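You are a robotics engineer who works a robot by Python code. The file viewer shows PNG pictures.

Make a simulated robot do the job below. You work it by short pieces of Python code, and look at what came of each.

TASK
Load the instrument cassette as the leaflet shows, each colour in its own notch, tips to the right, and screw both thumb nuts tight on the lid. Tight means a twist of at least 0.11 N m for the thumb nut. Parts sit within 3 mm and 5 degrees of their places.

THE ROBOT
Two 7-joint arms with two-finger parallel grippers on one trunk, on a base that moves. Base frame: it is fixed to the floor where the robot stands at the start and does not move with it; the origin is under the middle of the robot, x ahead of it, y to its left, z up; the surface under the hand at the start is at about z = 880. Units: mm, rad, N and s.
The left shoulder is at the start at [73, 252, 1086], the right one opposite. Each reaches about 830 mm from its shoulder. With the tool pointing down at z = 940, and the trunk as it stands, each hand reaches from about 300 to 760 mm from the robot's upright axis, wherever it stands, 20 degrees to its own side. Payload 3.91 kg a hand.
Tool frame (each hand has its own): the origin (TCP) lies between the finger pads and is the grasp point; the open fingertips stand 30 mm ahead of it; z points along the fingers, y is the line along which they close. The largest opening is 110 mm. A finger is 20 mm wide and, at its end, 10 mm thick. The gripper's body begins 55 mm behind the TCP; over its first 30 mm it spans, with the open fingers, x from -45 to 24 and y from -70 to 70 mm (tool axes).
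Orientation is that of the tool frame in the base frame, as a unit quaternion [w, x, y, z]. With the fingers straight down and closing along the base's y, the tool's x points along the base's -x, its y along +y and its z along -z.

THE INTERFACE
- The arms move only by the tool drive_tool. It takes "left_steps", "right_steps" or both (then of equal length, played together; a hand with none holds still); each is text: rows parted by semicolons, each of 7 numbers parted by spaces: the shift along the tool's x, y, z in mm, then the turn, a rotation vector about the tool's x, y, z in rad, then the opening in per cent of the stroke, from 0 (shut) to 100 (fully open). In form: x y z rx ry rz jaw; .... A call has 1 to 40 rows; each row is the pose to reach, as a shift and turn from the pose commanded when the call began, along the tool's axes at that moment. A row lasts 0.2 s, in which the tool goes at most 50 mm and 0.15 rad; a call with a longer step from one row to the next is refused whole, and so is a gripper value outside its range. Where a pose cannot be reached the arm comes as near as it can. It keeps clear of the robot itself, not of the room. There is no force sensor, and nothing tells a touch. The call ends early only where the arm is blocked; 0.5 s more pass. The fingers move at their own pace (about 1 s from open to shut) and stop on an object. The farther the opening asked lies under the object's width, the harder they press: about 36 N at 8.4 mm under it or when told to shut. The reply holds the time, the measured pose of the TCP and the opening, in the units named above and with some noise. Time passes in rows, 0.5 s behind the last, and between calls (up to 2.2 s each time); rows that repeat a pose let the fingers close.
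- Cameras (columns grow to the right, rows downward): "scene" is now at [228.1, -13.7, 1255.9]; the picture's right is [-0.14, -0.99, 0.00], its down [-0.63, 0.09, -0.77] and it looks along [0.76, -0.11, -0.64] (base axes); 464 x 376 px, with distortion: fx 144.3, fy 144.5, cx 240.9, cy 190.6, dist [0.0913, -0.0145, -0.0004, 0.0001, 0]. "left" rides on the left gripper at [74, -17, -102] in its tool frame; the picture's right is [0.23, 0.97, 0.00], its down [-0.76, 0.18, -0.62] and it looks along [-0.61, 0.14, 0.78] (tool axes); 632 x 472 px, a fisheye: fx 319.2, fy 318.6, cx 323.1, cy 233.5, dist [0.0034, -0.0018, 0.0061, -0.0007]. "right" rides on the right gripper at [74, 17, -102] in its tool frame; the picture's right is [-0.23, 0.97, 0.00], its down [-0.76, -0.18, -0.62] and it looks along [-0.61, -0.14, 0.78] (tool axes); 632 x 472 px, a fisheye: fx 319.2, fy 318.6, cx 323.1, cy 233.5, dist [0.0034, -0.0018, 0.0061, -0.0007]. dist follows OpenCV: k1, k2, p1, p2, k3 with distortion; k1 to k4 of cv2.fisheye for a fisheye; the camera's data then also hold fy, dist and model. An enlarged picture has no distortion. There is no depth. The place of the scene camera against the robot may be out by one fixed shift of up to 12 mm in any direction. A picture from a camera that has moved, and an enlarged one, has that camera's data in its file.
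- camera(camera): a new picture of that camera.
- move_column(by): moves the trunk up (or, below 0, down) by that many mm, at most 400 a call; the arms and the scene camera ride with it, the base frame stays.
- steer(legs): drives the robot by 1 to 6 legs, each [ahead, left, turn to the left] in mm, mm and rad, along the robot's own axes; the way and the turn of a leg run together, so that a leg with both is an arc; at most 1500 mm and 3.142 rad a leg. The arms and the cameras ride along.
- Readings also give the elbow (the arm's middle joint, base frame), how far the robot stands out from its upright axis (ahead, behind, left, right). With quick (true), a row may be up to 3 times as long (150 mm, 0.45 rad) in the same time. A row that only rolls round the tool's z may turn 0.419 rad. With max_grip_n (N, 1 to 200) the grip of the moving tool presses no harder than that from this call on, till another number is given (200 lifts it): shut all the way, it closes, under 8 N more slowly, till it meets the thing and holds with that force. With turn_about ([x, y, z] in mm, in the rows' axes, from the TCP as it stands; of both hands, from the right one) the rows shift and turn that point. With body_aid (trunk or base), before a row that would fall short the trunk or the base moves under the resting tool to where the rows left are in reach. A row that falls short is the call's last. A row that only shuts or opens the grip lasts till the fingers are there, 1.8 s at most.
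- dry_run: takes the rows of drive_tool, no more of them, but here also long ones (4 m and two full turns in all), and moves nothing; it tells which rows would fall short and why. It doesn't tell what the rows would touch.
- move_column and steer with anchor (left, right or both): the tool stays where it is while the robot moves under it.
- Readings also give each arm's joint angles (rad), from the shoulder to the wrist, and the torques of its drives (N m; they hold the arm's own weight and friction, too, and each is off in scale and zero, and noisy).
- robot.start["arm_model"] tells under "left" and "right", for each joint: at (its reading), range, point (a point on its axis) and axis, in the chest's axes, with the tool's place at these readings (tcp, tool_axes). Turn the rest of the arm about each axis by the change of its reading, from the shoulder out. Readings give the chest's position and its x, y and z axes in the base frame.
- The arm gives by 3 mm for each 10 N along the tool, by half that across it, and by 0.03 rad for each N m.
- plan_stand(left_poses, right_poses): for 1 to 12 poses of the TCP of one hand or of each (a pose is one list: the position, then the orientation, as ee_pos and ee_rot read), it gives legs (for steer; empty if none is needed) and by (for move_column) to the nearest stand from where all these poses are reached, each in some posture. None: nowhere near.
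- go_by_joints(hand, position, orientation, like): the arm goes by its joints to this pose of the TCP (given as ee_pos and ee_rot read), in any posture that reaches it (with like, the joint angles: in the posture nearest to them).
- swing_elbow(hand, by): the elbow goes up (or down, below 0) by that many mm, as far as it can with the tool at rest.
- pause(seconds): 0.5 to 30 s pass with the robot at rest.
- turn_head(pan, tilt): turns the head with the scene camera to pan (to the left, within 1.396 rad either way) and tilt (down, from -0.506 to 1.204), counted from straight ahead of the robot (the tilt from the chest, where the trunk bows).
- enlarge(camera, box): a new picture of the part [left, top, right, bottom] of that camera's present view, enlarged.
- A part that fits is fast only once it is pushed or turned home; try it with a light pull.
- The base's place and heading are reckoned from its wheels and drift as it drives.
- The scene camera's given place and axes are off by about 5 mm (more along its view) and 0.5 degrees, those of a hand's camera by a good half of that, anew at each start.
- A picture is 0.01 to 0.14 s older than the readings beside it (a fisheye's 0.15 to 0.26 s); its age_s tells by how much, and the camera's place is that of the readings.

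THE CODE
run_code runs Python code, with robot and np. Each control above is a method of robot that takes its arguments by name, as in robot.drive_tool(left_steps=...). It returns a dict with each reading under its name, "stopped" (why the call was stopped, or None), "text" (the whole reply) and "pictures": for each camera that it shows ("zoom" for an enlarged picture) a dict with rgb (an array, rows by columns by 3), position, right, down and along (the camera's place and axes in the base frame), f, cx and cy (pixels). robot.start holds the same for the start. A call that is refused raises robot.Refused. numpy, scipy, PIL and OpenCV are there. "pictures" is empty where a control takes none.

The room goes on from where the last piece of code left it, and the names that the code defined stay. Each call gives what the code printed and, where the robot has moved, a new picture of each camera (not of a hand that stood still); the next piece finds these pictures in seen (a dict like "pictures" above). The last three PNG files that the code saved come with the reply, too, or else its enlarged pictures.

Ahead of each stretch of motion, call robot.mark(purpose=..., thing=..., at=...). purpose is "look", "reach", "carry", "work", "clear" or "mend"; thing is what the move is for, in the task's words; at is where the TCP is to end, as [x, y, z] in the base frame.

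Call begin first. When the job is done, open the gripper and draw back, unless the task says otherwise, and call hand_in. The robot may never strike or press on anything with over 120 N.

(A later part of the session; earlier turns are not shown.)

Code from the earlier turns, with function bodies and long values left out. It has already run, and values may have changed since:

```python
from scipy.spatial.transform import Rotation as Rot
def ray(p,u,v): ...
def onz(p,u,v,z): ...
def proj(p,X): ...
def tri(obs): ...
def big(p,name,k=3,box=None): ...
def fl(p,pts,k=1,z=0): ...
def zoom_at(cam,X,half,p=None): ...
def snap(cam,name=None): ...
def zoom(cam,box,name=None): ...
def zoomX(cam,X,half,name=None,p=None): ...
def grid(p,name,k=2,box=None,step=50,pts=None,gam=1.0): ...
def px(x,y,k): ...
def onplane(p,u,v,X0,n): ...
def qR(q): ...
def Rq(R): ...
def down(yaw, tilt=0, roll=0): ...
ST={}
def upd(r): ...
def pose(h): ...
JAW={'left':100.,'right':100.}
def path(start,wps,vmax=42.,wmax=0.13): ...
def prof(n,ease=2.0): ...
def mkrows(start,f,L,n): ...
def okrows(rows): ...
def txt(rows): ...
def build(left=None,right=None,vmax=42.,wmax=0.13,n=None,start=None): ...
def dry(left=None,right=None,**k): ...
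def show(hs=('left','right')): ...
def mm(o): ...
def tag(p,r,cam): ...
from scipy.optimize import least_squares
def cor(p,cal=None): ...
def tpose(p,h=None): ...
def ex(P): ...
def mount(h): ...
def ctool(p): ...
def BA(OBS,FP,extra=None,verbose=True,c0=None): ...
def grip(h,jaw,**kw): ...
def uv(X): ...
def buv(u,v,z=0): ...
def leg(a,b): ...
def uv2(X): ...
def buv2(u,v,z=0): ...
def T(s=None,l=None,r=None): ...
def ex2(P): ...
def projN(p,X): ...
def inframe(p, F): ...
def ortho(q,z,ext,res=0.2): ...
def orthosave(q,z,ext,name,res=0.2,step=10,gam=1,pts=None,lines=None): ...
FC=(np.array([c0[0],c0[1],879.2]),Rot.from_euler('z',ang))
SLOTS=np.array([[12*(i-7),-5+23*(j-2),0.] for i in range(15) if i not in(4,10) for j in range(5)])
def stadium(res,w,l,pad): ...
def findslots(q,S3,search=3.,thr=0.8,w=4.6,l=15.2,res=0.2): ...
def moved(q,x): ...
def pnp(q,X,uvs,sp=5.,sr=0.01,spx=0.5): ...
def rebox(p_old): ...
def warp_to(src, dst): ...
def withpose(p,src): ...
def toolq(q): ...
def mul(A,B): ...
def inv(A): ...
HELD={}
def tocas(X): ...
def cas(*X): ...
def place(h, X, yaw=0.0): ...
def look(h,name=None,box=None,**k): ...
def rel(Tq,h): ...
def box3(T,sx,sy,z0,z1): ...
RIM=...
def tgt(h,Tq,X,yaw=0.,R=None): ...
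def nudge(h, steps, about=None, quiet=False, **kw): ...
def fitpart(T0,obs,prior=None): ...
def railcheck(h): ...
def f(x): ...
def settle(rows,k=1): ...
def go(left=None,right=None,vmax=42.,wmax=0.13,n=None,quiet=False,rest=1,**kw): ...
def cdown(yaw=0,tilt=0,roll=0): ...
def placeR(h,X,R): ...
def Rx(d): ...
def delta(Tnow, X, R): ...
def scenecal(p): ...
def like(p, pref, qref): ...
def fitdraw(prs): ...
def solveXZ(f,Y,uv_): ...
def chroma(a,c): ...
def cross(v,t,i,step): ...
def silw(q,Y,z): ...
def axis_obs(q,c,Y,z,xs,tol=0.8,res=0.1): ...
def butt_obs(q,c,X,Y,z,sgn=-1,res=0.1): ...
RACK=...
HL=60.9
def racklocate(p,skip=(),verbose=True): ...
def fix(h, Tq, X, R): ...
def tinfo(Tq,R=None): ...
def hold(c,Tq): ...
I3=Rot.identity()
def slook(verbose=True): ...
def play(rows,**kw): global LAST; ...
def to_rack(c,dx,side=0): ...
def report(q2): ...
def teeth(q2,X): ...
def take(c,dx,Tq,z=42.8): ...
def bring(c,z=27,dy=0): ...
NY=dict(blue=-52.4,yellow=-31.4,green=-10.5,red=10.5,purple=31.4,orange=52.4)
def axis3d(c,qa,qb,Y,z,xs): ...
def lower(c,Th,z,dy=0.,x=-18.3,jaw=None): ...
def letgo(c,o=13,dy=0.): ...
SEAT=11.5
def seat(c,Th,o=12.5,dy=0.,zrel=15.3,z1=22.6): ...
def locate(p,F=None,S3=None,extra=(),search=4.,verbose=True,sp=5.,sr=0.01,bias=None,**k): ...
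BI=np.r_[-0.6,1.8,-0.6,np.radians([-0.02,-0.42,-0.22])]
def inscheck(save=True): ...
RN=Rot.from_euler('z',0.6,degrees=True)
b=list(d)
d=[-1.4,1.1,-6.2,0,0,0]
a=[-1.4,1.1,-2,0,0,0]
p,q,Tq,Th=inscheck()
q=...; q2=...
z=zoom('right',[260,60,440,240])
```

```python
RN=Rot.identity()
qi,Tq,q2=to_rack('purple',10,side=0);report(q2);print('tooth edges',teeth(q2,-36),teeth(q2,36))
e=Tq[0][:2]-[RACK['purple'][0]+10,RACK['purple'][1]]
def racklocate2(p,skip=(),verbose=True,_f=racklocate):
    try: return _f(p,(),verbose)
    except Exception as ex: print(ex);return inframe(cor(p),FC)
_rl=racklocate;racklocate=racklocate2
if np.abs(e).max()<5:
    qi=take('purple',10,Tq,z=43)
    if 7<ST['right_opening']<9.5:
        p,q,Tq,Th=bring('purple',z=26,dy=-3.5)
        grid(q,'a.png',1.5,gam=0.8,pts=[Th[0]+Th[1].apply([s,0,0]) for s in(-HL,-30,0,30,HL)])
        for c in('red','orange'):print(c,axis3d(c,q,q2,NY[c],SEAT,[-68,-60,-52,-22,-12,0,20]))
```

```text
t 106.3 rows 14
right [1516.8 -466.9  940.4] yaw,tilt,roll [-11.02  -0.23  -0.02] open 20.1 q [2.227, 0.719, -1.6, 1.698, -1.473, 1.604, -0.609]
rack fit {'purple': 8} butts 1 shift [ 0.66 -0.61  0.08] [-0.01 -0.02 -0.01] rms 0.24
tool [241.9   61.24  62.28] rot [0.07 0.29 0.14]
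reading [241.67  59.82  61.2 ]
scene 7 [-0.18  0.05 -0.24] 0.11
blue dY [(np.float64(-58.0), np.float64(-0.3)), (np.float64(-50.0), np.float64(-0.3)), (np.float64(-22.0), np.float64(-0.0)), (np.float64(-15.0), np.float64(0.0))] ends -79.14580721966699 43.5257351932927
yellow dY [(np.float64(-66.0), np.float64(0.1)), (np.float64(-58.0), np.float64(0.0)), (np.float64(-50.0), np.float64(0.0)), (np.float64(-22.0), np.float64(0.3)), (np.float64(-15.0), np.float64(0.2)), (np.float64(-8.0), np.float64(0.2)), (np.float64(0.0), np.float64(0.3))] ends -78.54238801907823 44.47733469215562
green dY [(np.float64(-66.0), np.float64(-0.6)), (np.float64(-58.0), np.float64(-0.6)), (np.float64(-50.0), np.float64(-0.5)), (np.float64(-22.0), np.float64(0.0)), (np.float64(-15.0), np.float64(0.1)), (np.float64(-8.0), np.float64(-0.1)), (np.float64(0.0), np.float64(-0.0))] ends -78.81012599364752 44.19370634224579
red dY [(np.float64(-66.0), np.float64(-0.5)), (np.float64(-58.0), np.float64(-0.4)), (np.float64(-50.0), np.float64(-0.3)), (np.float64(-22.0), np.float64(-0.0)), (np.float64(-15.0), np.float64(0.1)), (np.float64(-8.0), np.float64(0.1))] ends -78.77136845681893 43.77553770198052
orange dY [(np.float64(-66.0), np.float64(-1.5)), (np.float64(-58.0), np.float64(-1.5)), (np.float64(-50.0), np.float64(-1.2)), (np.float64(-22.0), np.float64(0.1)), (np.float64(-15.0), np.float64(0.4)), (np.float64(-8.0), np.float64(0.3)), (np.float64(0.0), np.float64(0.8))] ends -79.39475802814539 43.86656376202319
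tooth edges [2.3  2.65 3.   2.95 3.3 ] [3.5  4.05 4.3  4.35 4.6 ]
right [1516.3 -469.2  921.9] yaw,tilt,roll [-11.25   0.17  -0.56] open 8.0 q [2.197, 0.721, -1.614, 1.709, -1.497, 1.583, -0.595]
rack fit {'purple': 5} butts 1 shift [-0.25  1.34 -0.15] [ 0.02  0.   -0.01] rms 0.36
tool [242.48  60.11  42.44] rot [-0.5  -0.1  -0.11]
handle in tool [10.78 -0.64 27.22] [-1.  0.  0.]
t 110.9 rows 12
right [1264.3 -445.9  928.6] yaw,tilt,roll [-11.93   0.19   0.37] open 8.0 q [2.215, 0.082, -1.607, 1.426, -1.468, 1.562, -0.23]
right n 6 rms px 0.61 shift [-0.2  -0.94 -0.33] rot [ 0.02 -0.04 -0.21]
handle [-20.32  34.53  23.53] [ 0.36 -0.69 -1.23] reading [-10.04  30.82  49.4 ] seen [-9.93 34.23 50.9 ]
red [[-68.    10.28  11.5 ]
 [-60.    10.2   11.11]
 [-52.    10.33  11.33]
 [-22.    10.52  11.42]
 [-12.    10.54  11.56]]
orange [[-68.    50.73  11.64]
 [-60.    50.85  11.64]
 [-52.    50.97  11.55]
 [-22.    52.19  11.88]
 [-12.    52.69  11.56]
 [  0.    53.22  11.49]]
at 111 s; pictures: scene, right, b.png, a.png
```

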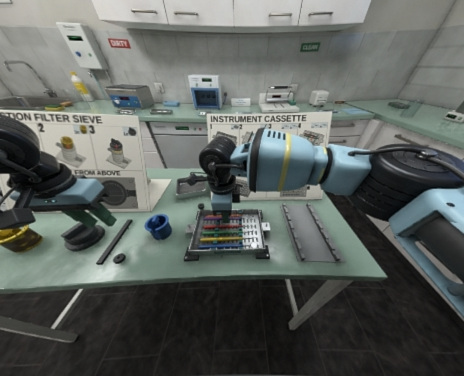

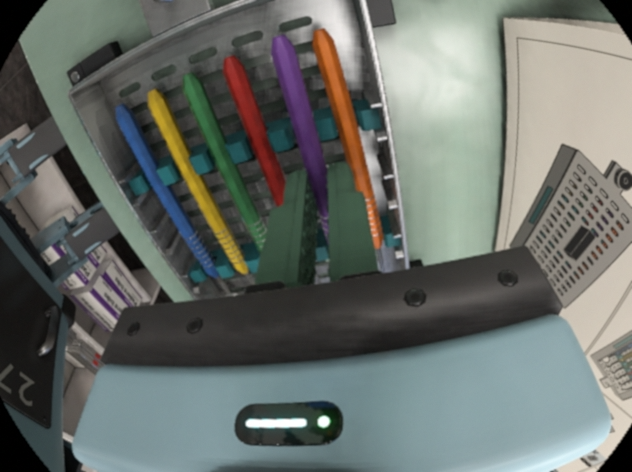

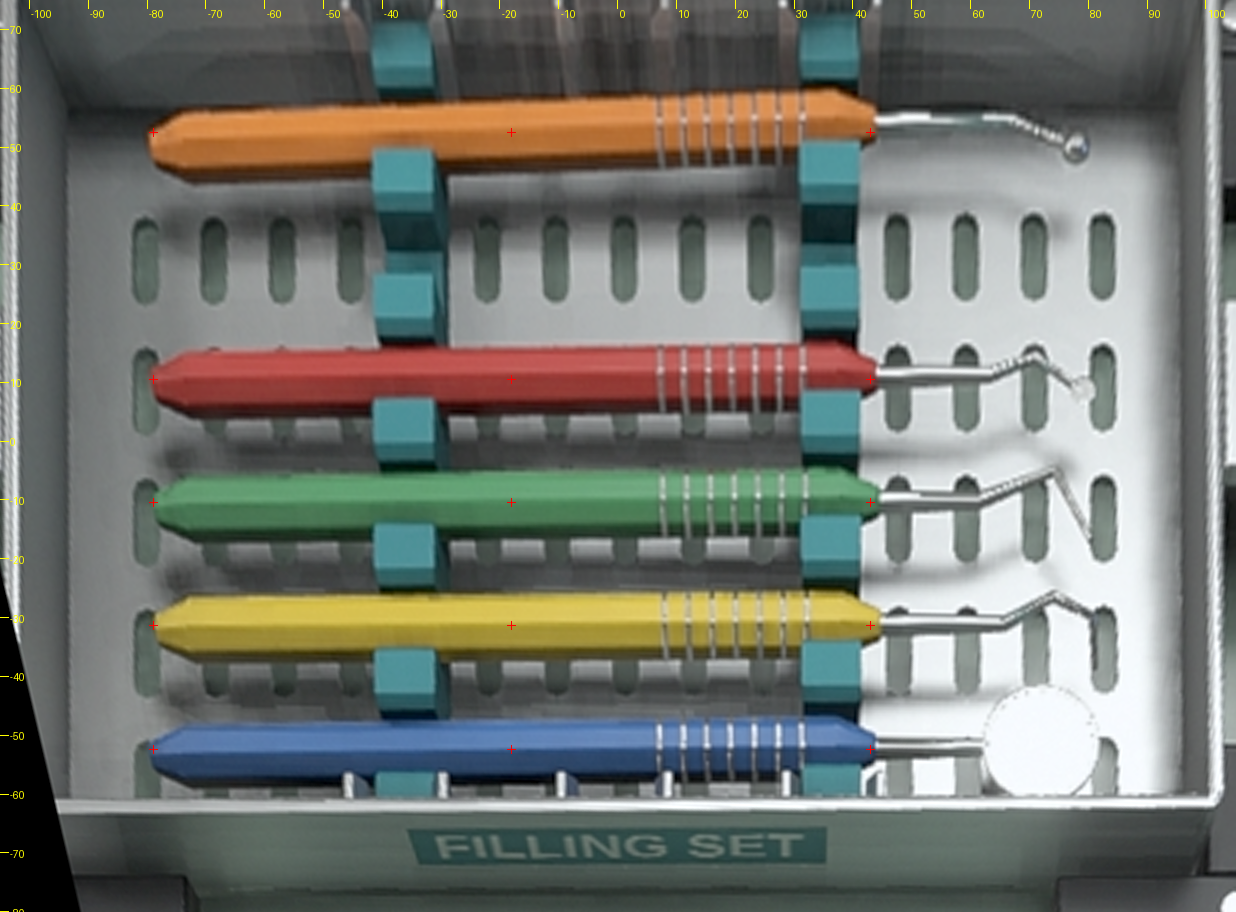

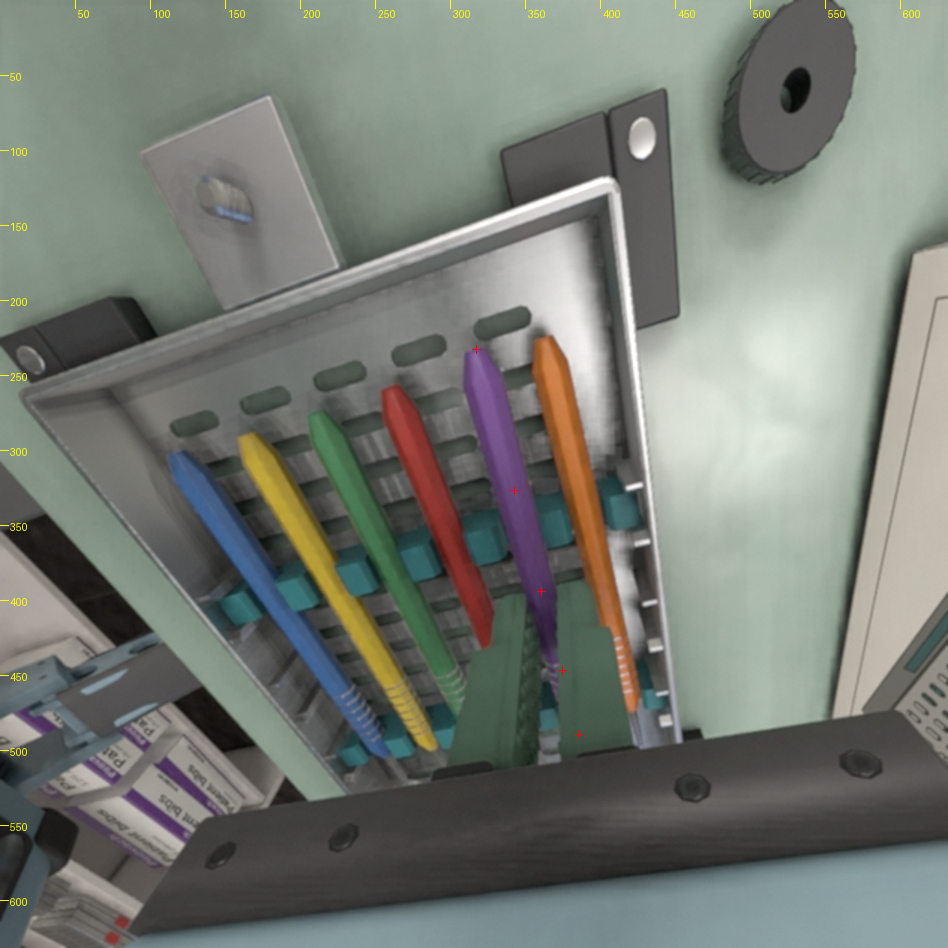

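```python
def placed(q2,cols):
    out={}
    for c in cols:
        o=axis_obs(q2,c,NY[c],SEAT,[-68,-62,-56,-50,-24,-18,-12,-6,0,4,9,17,25],tol=1.4);A=np.array([a[0] for a in o]);k=np.polyfit(A[:,0],A[:,1],1);out[c]=k
        print(c,len(o),'Y at -18: %.2f'%np.polyval(k,-18),'yaw %.2f'%np.degrees(k[0]))
    return out
PL=placed(q2,['blue','yellow','green','red','orange'])
def locate2(p,bias=BI,sp=1.5,sr=0.003):
    q0=moved(inframe(cor(p),FC),bias);q=q0
    for sr_ in(4,1.6):
        o=findslots(q,SLOTS,sr_,thr=0.85);X=np.array([a[0] for a in o]).reshape(-1,3);uvs=np.array([a[1] for a in o]).reshape(-1,2);L_=[]
        for c,k in PL.items():
            for x in(-68,-60,-52,-22,-14,-6,2):
                for a,e in axis_obs(q,c,np.polyval(k,x),SEAT,[x],tol=1.0):L_.append((k,projN(q,a)[0]))
        def f(x):
            qq=moved(q0,x);P_=[(onz(qq,*uv_,SEAT),k) for k,uv_ in L_]
            return np.r_[((projN(qq,X)-uvs)/0.5).ravel() if len(X) else [],[(P[1]-np.polyval(k,P[0]))/0.3 for P,k in P_],x[:3]/sp,x[3:]/sr]
        s=least_squares(f,np.zeros(6),loss='soft_l1',x_scale=[1,1,1,.005,.005,.005]);q=moved(q0,s.x)
    print('slots',len(o),'lines',len(L_),'rms',np.sqrt(np.mean(s.fun**2)).round(2),s.x[:3],np.degrees(s.x[3:]));return q
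def inscheck(save=True):
    p=zoom('right',[90,0,510,300]);q=locate2(p);Tq=toolq(q);Th=mul(Tq,HELD['right']);print('handle',*rel(Tq,'right'),'reading',tocas(pose('right')[0]),'seen',Tq[0])
    return p,q,Tq,Th
p,q,Tq,Th=inscheck()
RN=Rot.from_euler('z',0.8,degrees=True)
p,q,Tq,Th=lower('purple',Th,22.6,-0.1)
```

```text
blue 10 Y at -18: -52.31 yaw 0.76
yellow 13 Y at -18: -31.05 yaw 0.48
green 13 Y at -18: -10.59 yaw 0.70
red 8 Y at -18: 10.49 yaw 0.49
orange 13 Y at -18: 52.53 yaw 2.14
slots 4 lines 27 rms 0.92 [ 0.52 -1.83 -0.76] [0.26 0.36 0.04]
handle [-20.4   34.46  22.58] [ 0.59 -0.3  -0.98] reading [-10.04  30.82  49.4 ] seen [-9.81 34.1  49.88]
slots 5 lines 30 rms 0.93 [ 0.82 -0.47  0.16] [ 0.35  0.28 -0.06]
handle [-17.31  31.12  23.54] [0.21 0.13 1.05] reading [-7.82 28.41 52.  ] seen [-6.52 31.32 50.75]
at 112 s; pictures: scene, right, 298_zoom.png, 300_zoom.png
```

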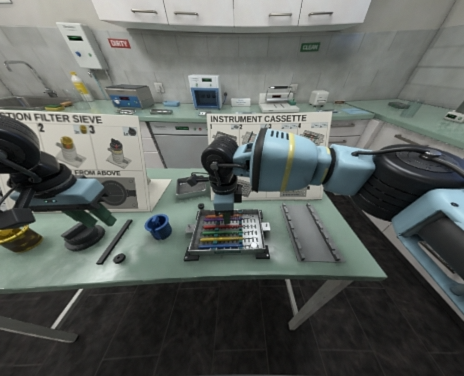

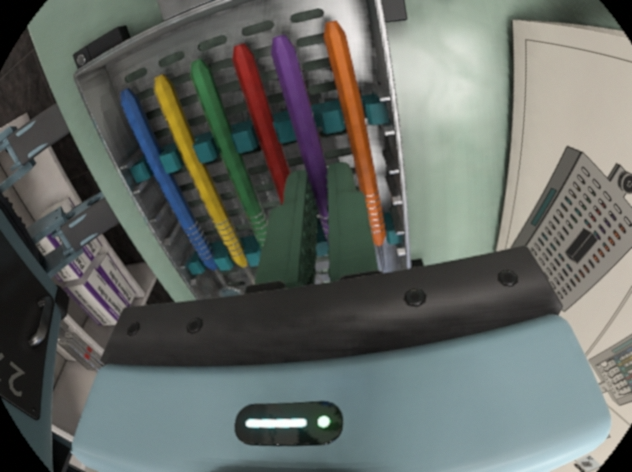

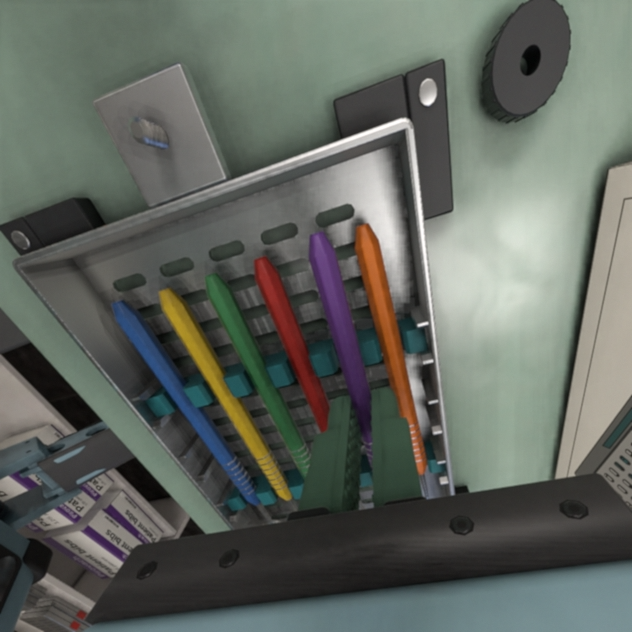

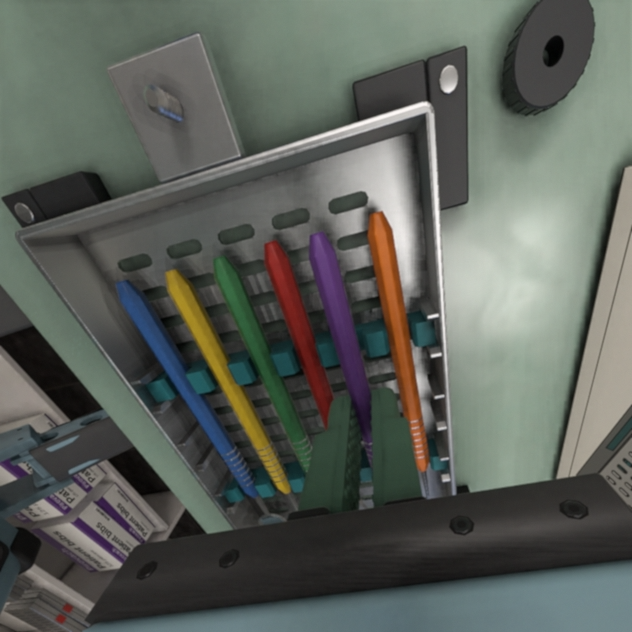

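```python
p,q,Tq,Th=lower('purple',Th,16.6,-0.1,x=-18.4)
if abs(Th[0][1]-31.3)<1.5 and Th[0][2]<17.9:
    q,q2=letgo('purple',11.5)
zb_=zoom('left',[190,0,450,230],'bar1');qb=inframe(cor(zb_),FC);grid(zb_,'a.png',1.8,gam=0.7)
zs2=zoom('scene',[80,205,158,268]);qs2=withpose(zs2,q2);grid(zs2,'c.png',2.5,gam=0.7)
```

```text
slots 5 lines 29 rms 1.18 [ 0.78 -0.96 -0.72] [0.48 0.46 0.01]
handle [-18.2   30.33  19.32] [-0.07  0.24  0.61] reading [-7.86 28.1  47.2 ] seen [-7.35 30.58 46.51]
at 113 s; pictures: scene, right, a.png, c.png
```

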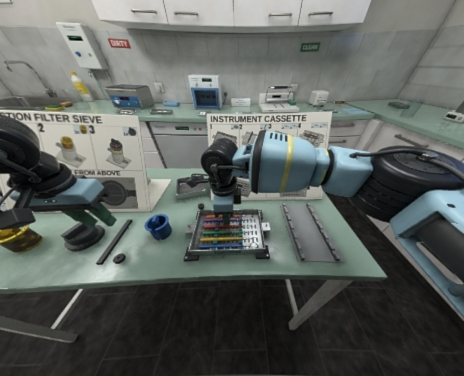

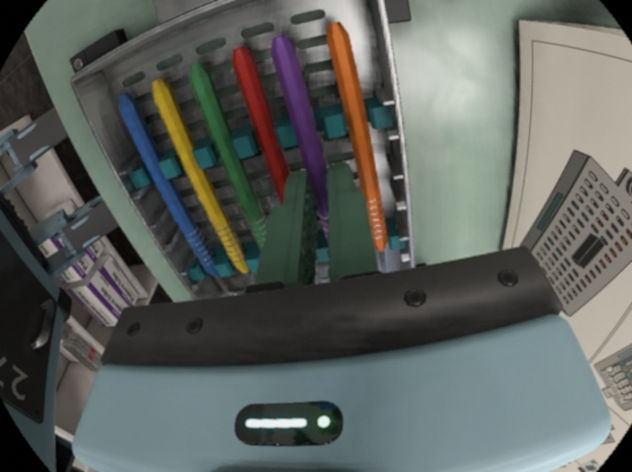

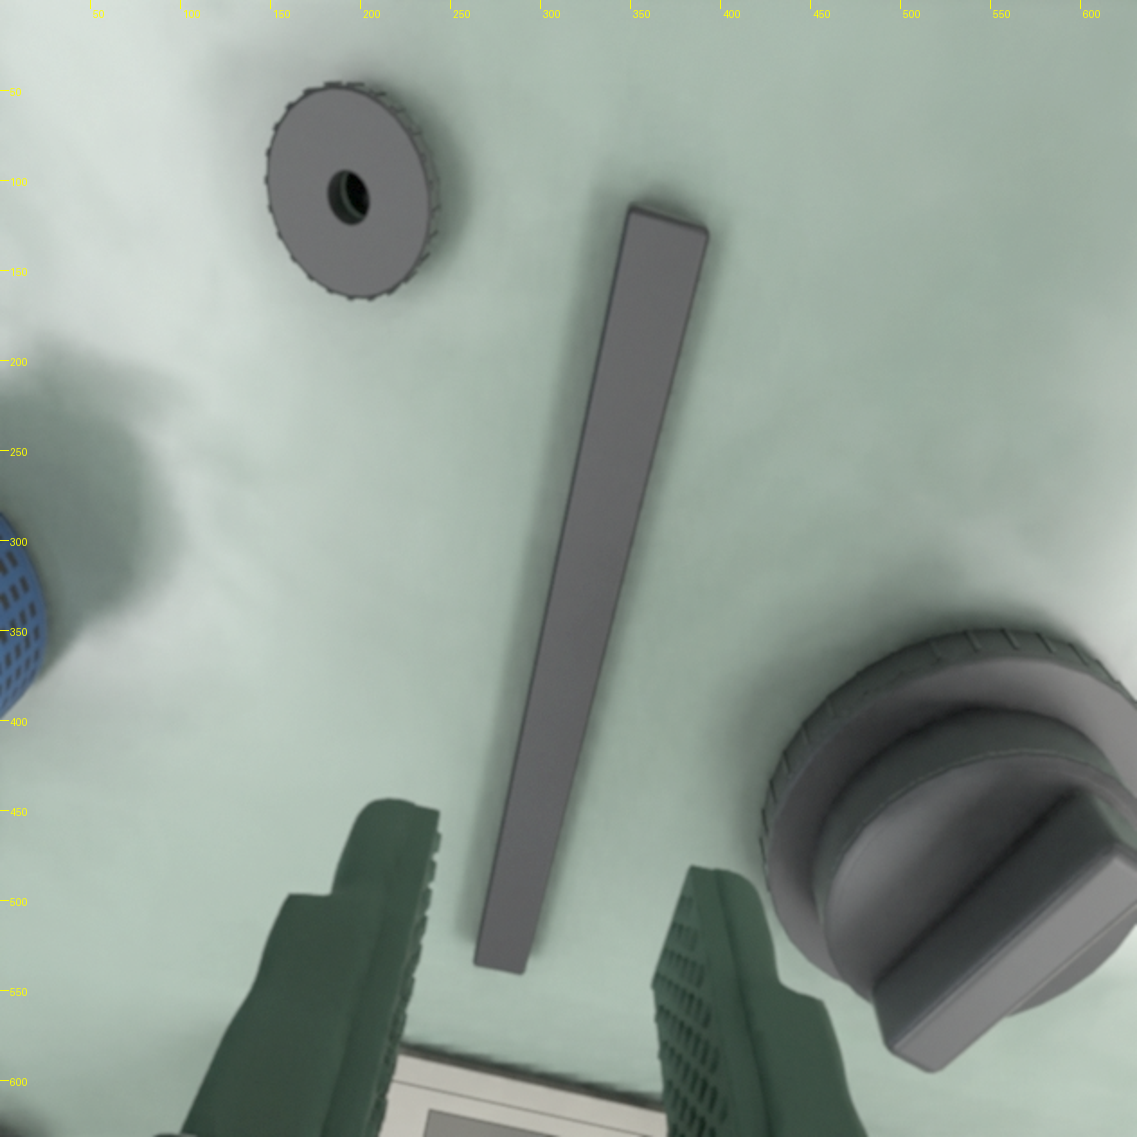

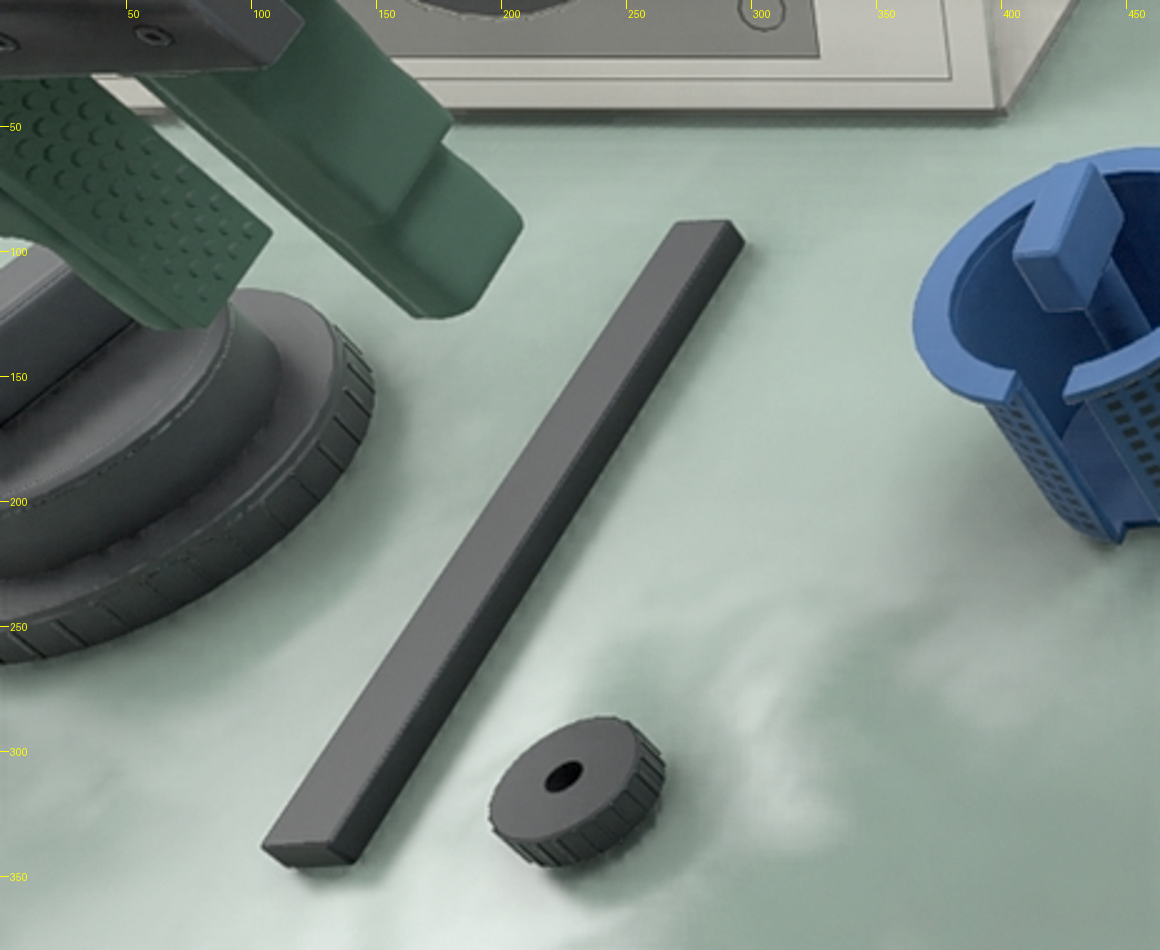

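```python
print(ST['right_joint torques'])
z=zoom('right',[230,70,410,250]);grid(z,'a.png',1.7,gam=0.6)
q2=slook();orthosave(q2,18,(-105,105,-10,80),'b.png',res=0.17,gam=0.8,pts=[Th[0]+Th[1].apply([s,0,0]) for s in(-HL,-30,0,30,HL)])
print(axis3d('purple',q,q2,30.5,19,[-68,-62,-56,-50]))
```

```text
[18.0, 0.15, 6.92, -0.05, 0.51, 0.07, -0.01]
scene 6 [-0.15 -0.27  0.08] 0.14
[[-68.    29.19  19.11]
 [-62.    29.24  18.98]
 [-56.    29.31  18.87]
 [-50.    29.32  18.79]]
at 113 s; pictures: a.png, b.png
```

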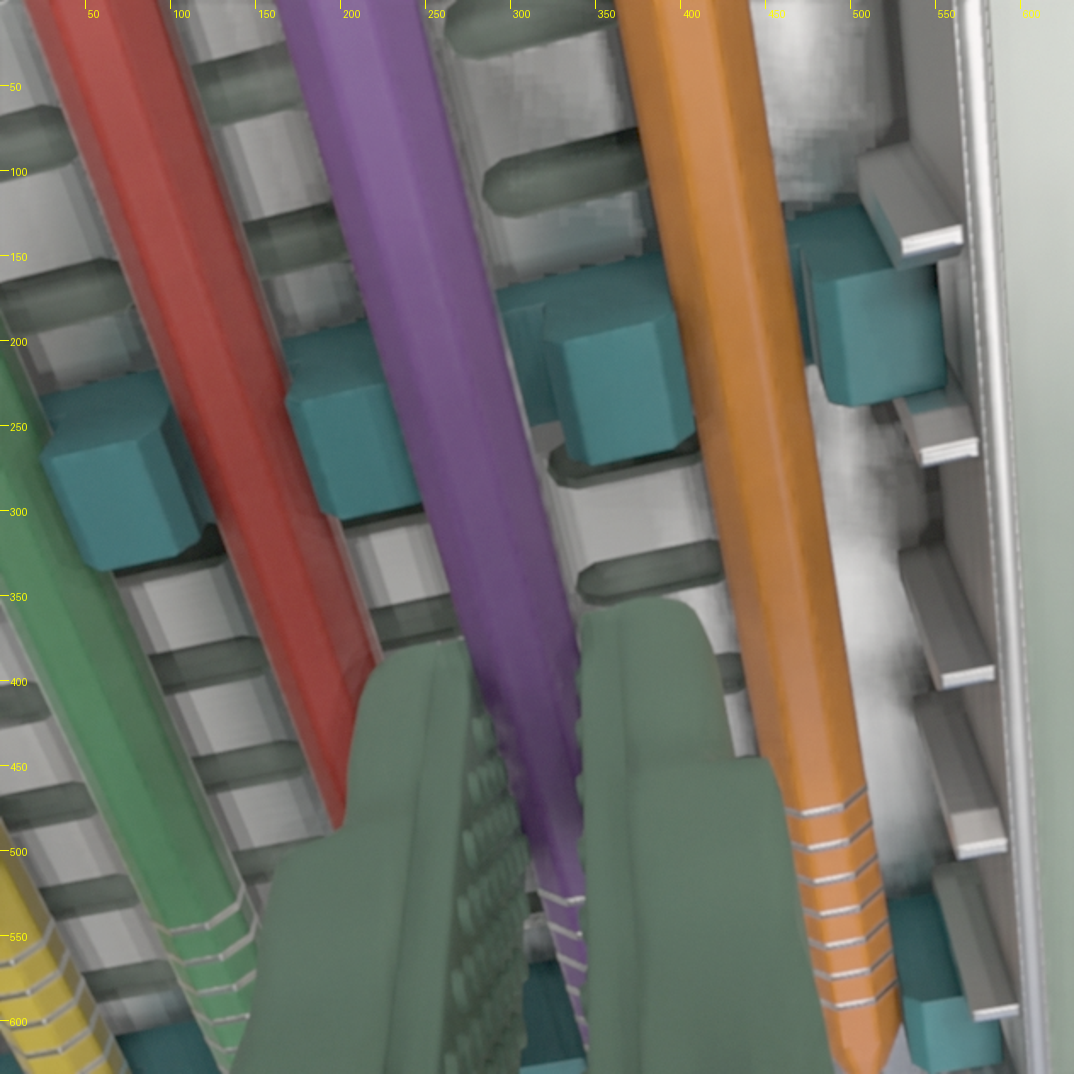

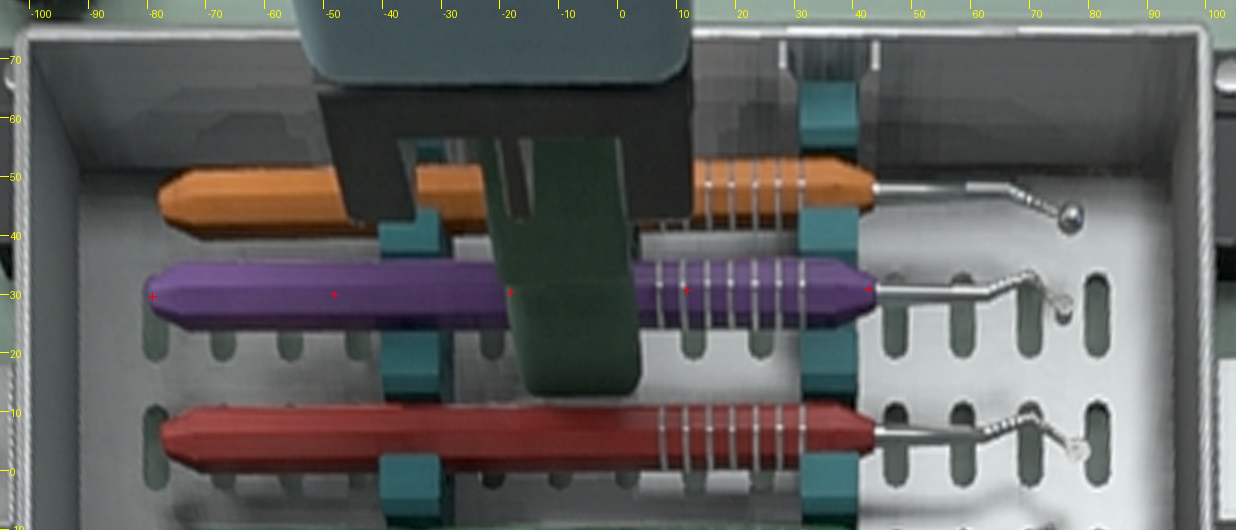

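```python
robot.mark(purpose='carry',thing='purple instrument',at=list(placeR('right',[-18,31.2,SEAT],I3)[0]))
nudge('right',[(0,0.9,2),(0,1.4,1),(0,1.4,-0.3),(0,1.4,-0.3),(0,1.4,-0.3)],quiet=True);p,q,Tq,Th=inscheck()
if abs(Th[0][1]-31.3)<1.6 and Th[0][2]<17.9:
    q,q2=letgo('purple',11.5)
z=zoom('right',[230,70,410,250]);grid(z,'a.png',1.4,gam=0.6)
```

```text
slots 5 lines 29 rms 1.18 [ 0.39 -0.42  0.34] [0.41 0.46 0.  ]
handle [-17.36  30.78  18.56] [-0.26  0.4   0.64] reading [-7.59 28.76 47.  ] seen [-6.44 31.13 45.73]
at 114 s; pictures: scene, a.png
```

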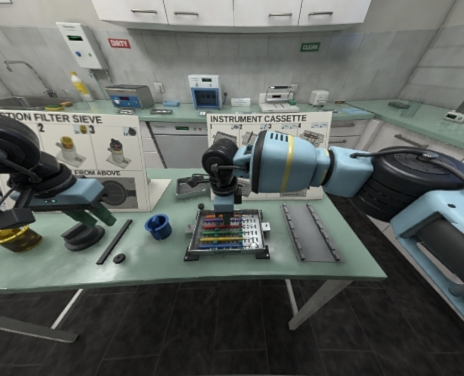

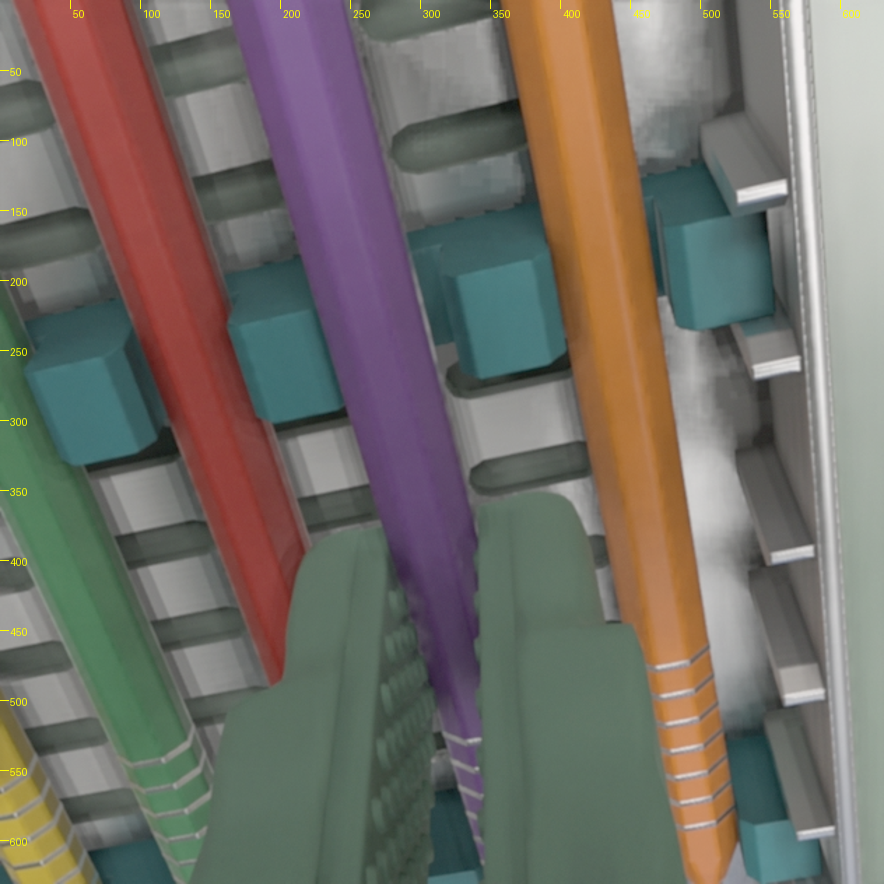

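```python
print(ST['right_joint torques']);qz=withpose(z,q)
orthosave(qz,17.6,(-55,-15,0,65),'a.png',res=0.06,gam=0.6,step=2)
q2=slook();print(axis3d('purple',q,q2,30.5,18.5,[-68,-62,-56,-50]),teeth(q2,36))
print([(a[0][0],round(a[0][1],2)) for a in axis_obs(q2,'purple',30.8,18.3,[-60,-50,5,9,17,25],tol=1.5)])
```

```text
[17.69, 1.45, 7.5, -0.03, 0.19, 0.21, -0.11]
scene 6 [-0.1  -0.22  0.07] 0.13
[[-68.    29.66  18.56]
 [-62.    29.68  18.46]
 [-56.    29.78  18.29]
 [-50.    29.78  18.27]] [2.6  3.15 3.4  3.65 3.7 ]
[(np.float64(-60.0), np.float64(29.75)), (np.float64(-50.0), np.float64(29.76)), (np.float64(17.0), np.float64(30.18))]
at 114 s; pictures: a.png
```

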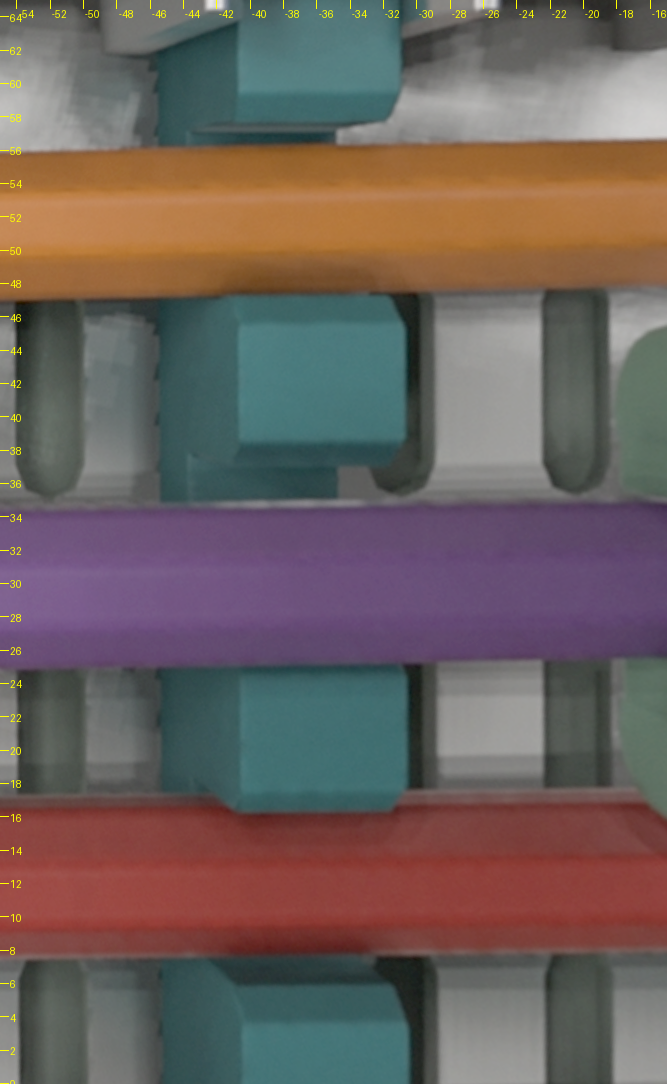

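```python
nudge('right',[(-0.3,0.6,3),(-0.7,1.3,2.5),(-0.7,1.3,0),(-0.7,1.3,0),(-0.7,1.3,0)],quiet=True);p,q,Tq,Th=inscheck()
z=zoom('right',[230,70,410,250]);qz=withpose(z,q);orthosave(qz,17.6,(-55,-15,0,65),'a.png',res=0.07,gam=0.6,step=2)
if abs(Th[0][1]-31.9)<1.3 and Th[0][2]<17.7:
    q,q2=letgo('purple',11.5)
```

```text
slots 5 lines 28 rms 1.23 [ 1.07 -0.27 -0.41] [ 0.45  0.72 -0.04]
handle [-18.08  32.13  16.85] [-0.24  0.54  0.58] reading [-8.39 29.21 44.6 ] seen [-7.1  32.46 43.99]
slots 6 lines 25 rms 1.71 [ 1.04 -0.42 -1.18] [ 0.05  0.54 -0.34]
handle [-17.39  31.48  15.7 ] [-0.62  0.37  0.36] reading [-7.06 30.2  44.8 ] seen [-6.49 31.94 42.87]
open 12.1
[[-68.    30.91  11.94]
 [-62.    30.8   11.72]
 [-56.    31.    11.77]
 [-50.    30.91  11.46]]
scene [(np.float64(-68.0), np.float64(-0.1)), (np.float64(-60.0), np.float64(-0.4)), (np.float64(-50.0), np.float64(-0.5)), (np.float64(5.0), np.float64(0.3)), (np.float64(9.0), np.float64(0.5)), (np.float64(17.0), np.float64(0.8)), (np.float64(25.0), np.float64(0.9))]
at 116 s; pictures: scene, right, a.png, b.png
```

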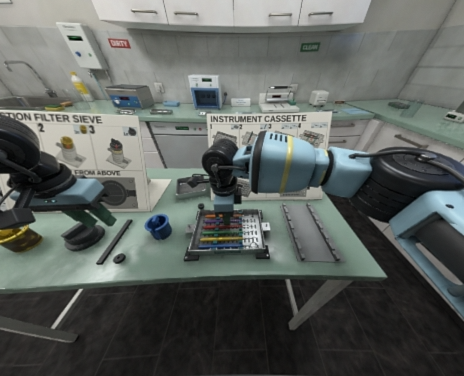

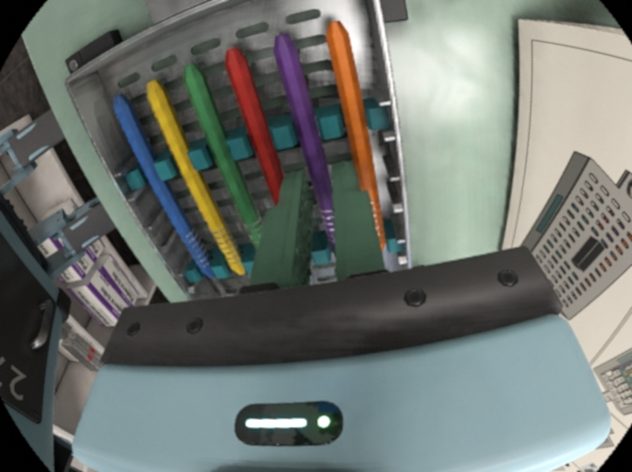

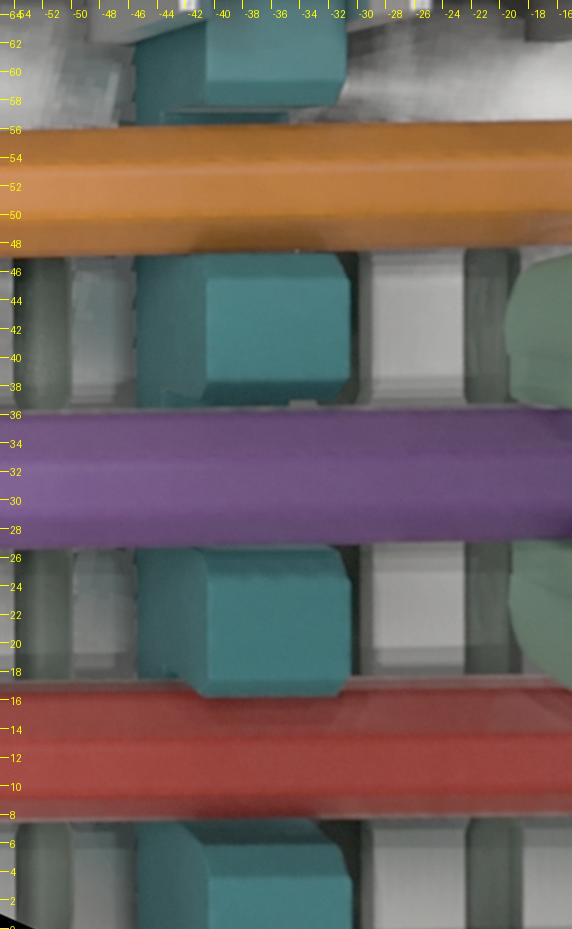

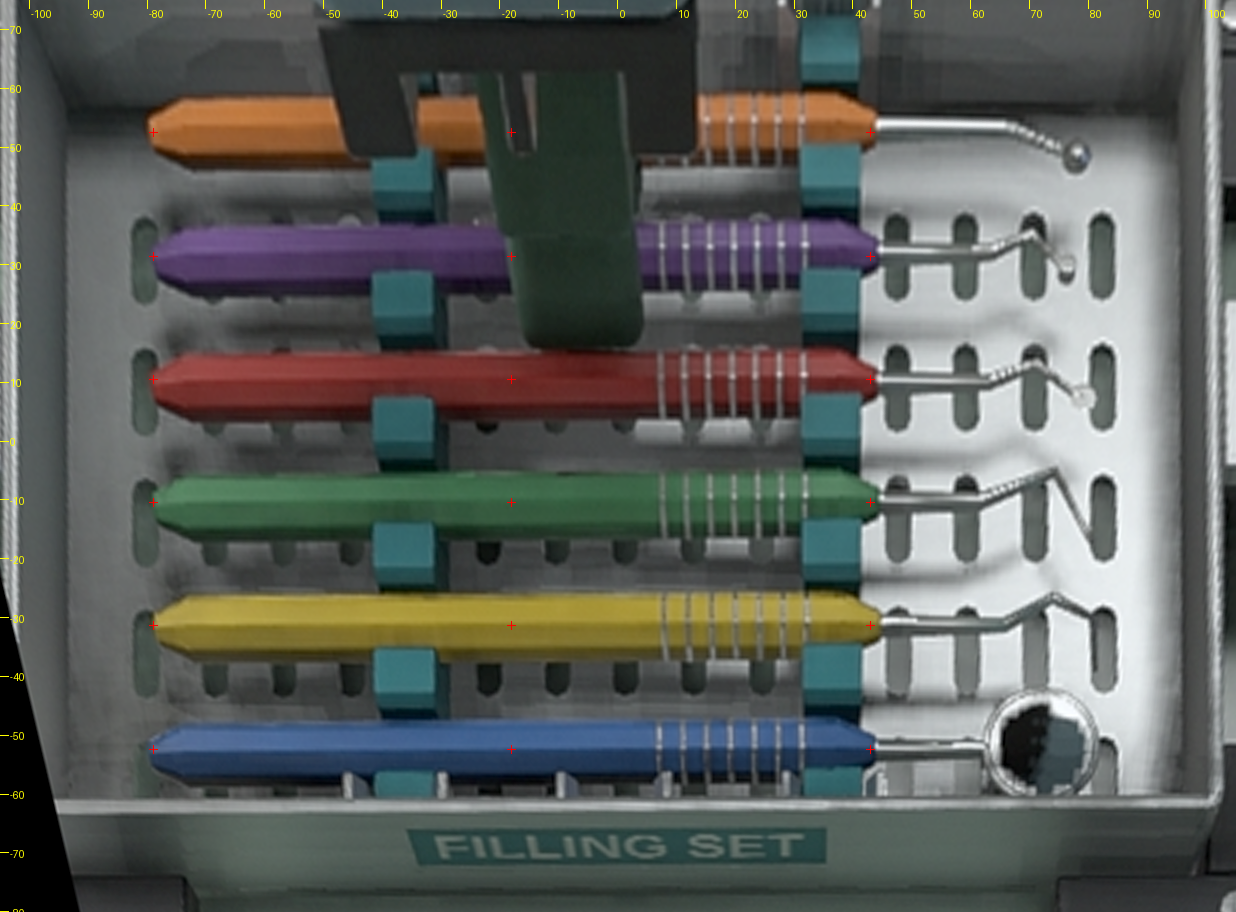

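```python
qb=inframe(cor(zb_),FC)
cs_=[(628,209),(709,231),(524,974),(474,963)];ss=[(327,843),(261,847),(677,222),(727,220)]
for zt_ in(3,5,7,9):
    C=np.array([onz(qb,*px(*a,1.8),zt_) for a in cs_]);print(zt_,C.mean(0),np.linalg.norm(C[0]+C[1]-C[2]-C[3])/2,np.linalg.norm(C[0]-C[1]),np.linalg.norm(C[2]-C[3]))
for a,b in zip(cs_,ss):print(tri([(qb,*px(*a,1.8)),(qs2,*px(*b,2.5))]))
for zt_ in(3,5,7):
    C=np.array([onz(qs2,*px(*a,2.5),zt_) for a in ss]);print('scene',zt_,C.mean(0),np.linalg.norm(C[0]+C[1]-C[2]-C[3])/2,
      onplane(qs2,*px(355,862,2.5),C[0],np.array([1.,0,0])),onplane(qs2,*px(746,243,2.5),C[3],np.array([1.,0,0])))
print('nut',tri([(qb,*px(348,197,1.8)),(qs2,*px(563,776,2.5))]))
print(toolq(qb)[0],tocas(pose('left')[0]))
```

```text
3 [-316.1   -12.09    3.  ] 136.1227620866748 11.744650628402322 11.632547499571409
5 [-315.97  -12.93    5.  ] 134.7055737609088 11.622375841249694 11.511439829828328
7 [-315.83  -13.78    7.  ] 133.28838543514283 11.500101054097067 11.390332160085247
9 [-315.69  -14.63    9.  ] 131.8711971093768 11.377826266944497 11.269224490342166
(array([-307.57,  -79.07,    5.53]), array([1., 1.]))
(array([-319.04,  -79.43,    4.77]), array([1.3, 1.3]))
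(array([-324.25,   56.91,    1.85]), array([0.1, 0.1]))
(array([-312.46,   55.92,    3.36]), array([0.2, 0.2]))
scene 3 [-316.41  -10.46    3.  ] 133.47940313216063 [-309.45  -76.57   -4.83] [-312.86   56.88   -5.31]
scene 5 [-314.6   -11.77    5.  ] 132.78343986799507 [-307.67  -77.54   -2.79] [-311.07   55.21   -3.27]
scene 7 [-312.79  -13.09    7.  ] 132.0874766038295 [-305.89  -78.51   -0.75] [-309.28   53.55   -1.22]
nut (array([-270.84,  -70.69,   10.27]), array([0.9, 0.9]))
[-317.52  -13.1   100.92] [-318.79  -13.78   99.7 ]
at 116 s; pictures: none, as the robot has not moved
```

```python
C=np.array([onz(qb,*px(*a,1.8),7.2) for a in cs_]);BARc=C.mean(0);dv=C[2]+C[3]-C[0]-C[1];BARyaw=np.arctan2(-dv[0],dv[1]);print(BARc,np.degrees(BARyaw))
RLc=FC[1].inv()*cdown(BARyaw);Tl=toolq(qb)
gL=fix('left',Tl,[BARc[0],BARc[1],33.2],RLc)
pr_,Rr_=pose('right');j=JAW['right']
Rr=[(pr_+[0,0,10],Rr_,j,9),(pr_+[0,0,35],Rr_,j,24),(cas(70,-5,120),cdown(-0.9),25),(cas(185,-60,150),cdown(0),35)]
L=[(gL[0]+[0,0,20],gL[1],mm(30),30),(gL[0],gL[1],mm(24),10)]
d=dry(L,Rr)
if 'short' not in d['text']:
    robot.mark(purpose='reach',thing='black hold-down bar',at=list(gL[0]))
    go(L,Rr,rest=2,wmax=0.14)
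    zb2=zoom('left',[190,0,450,290],'bar2');qb2=inframe(cor(zb2),FC);grid(zb2,'a.png',1.8,gam=0.6,pts=None);print(toolq(qb2)[0],tocas(pose('left')[0]))
    q2=slook();PL=placed(q2,list(NY));orthosave(q2,SEAT,(-105,105,-80,75),'b.png',res=0.17,gam=0.8,pts=[(-18+s,NY[k]) for s in(-HL,0,HL) for k in NY])
```

```text
[-315.81  -13.87    7.2 ] 1.8487716242060492
19 rows: every row is in reach
t 120.0 rows 21
left [ 955.9 -430.1  910.3] yaw,tilt,roll [80.43  0.06  0.25] open 24.2 q [2.108, 1.189, -1.531, 2.007, -1.555, 1.611, -2.278]
right [1438.  -572.9 1031.2] yaw,tilt,roll [78.72  0.25 -0.06] open 38.1 q [2.295, 0.698, -1.358, 2.063, -1.283, 1.792, -1.742]
[-314.46  -14.17   32.65] [-315.54  -14.25   31.1 ]
scene 3 [-0.08 -0.19 -0.02] 0.11
blue 11 Y at -18: -52.39 yaw 0.44
yellow 13 Y at -18: -31.16 yaw 0.31
green 13 Y at -18: -10.52 yaw 0.54
red 9 Y at -18: 9.83 yaw 0.23
purple 12 Y at -18: 31.68 yaw 0.89
orange 13 Y at -18: 53.37 yaw 0.81
at 120 s; pictures: scene, right, left, a.png, b.png
```

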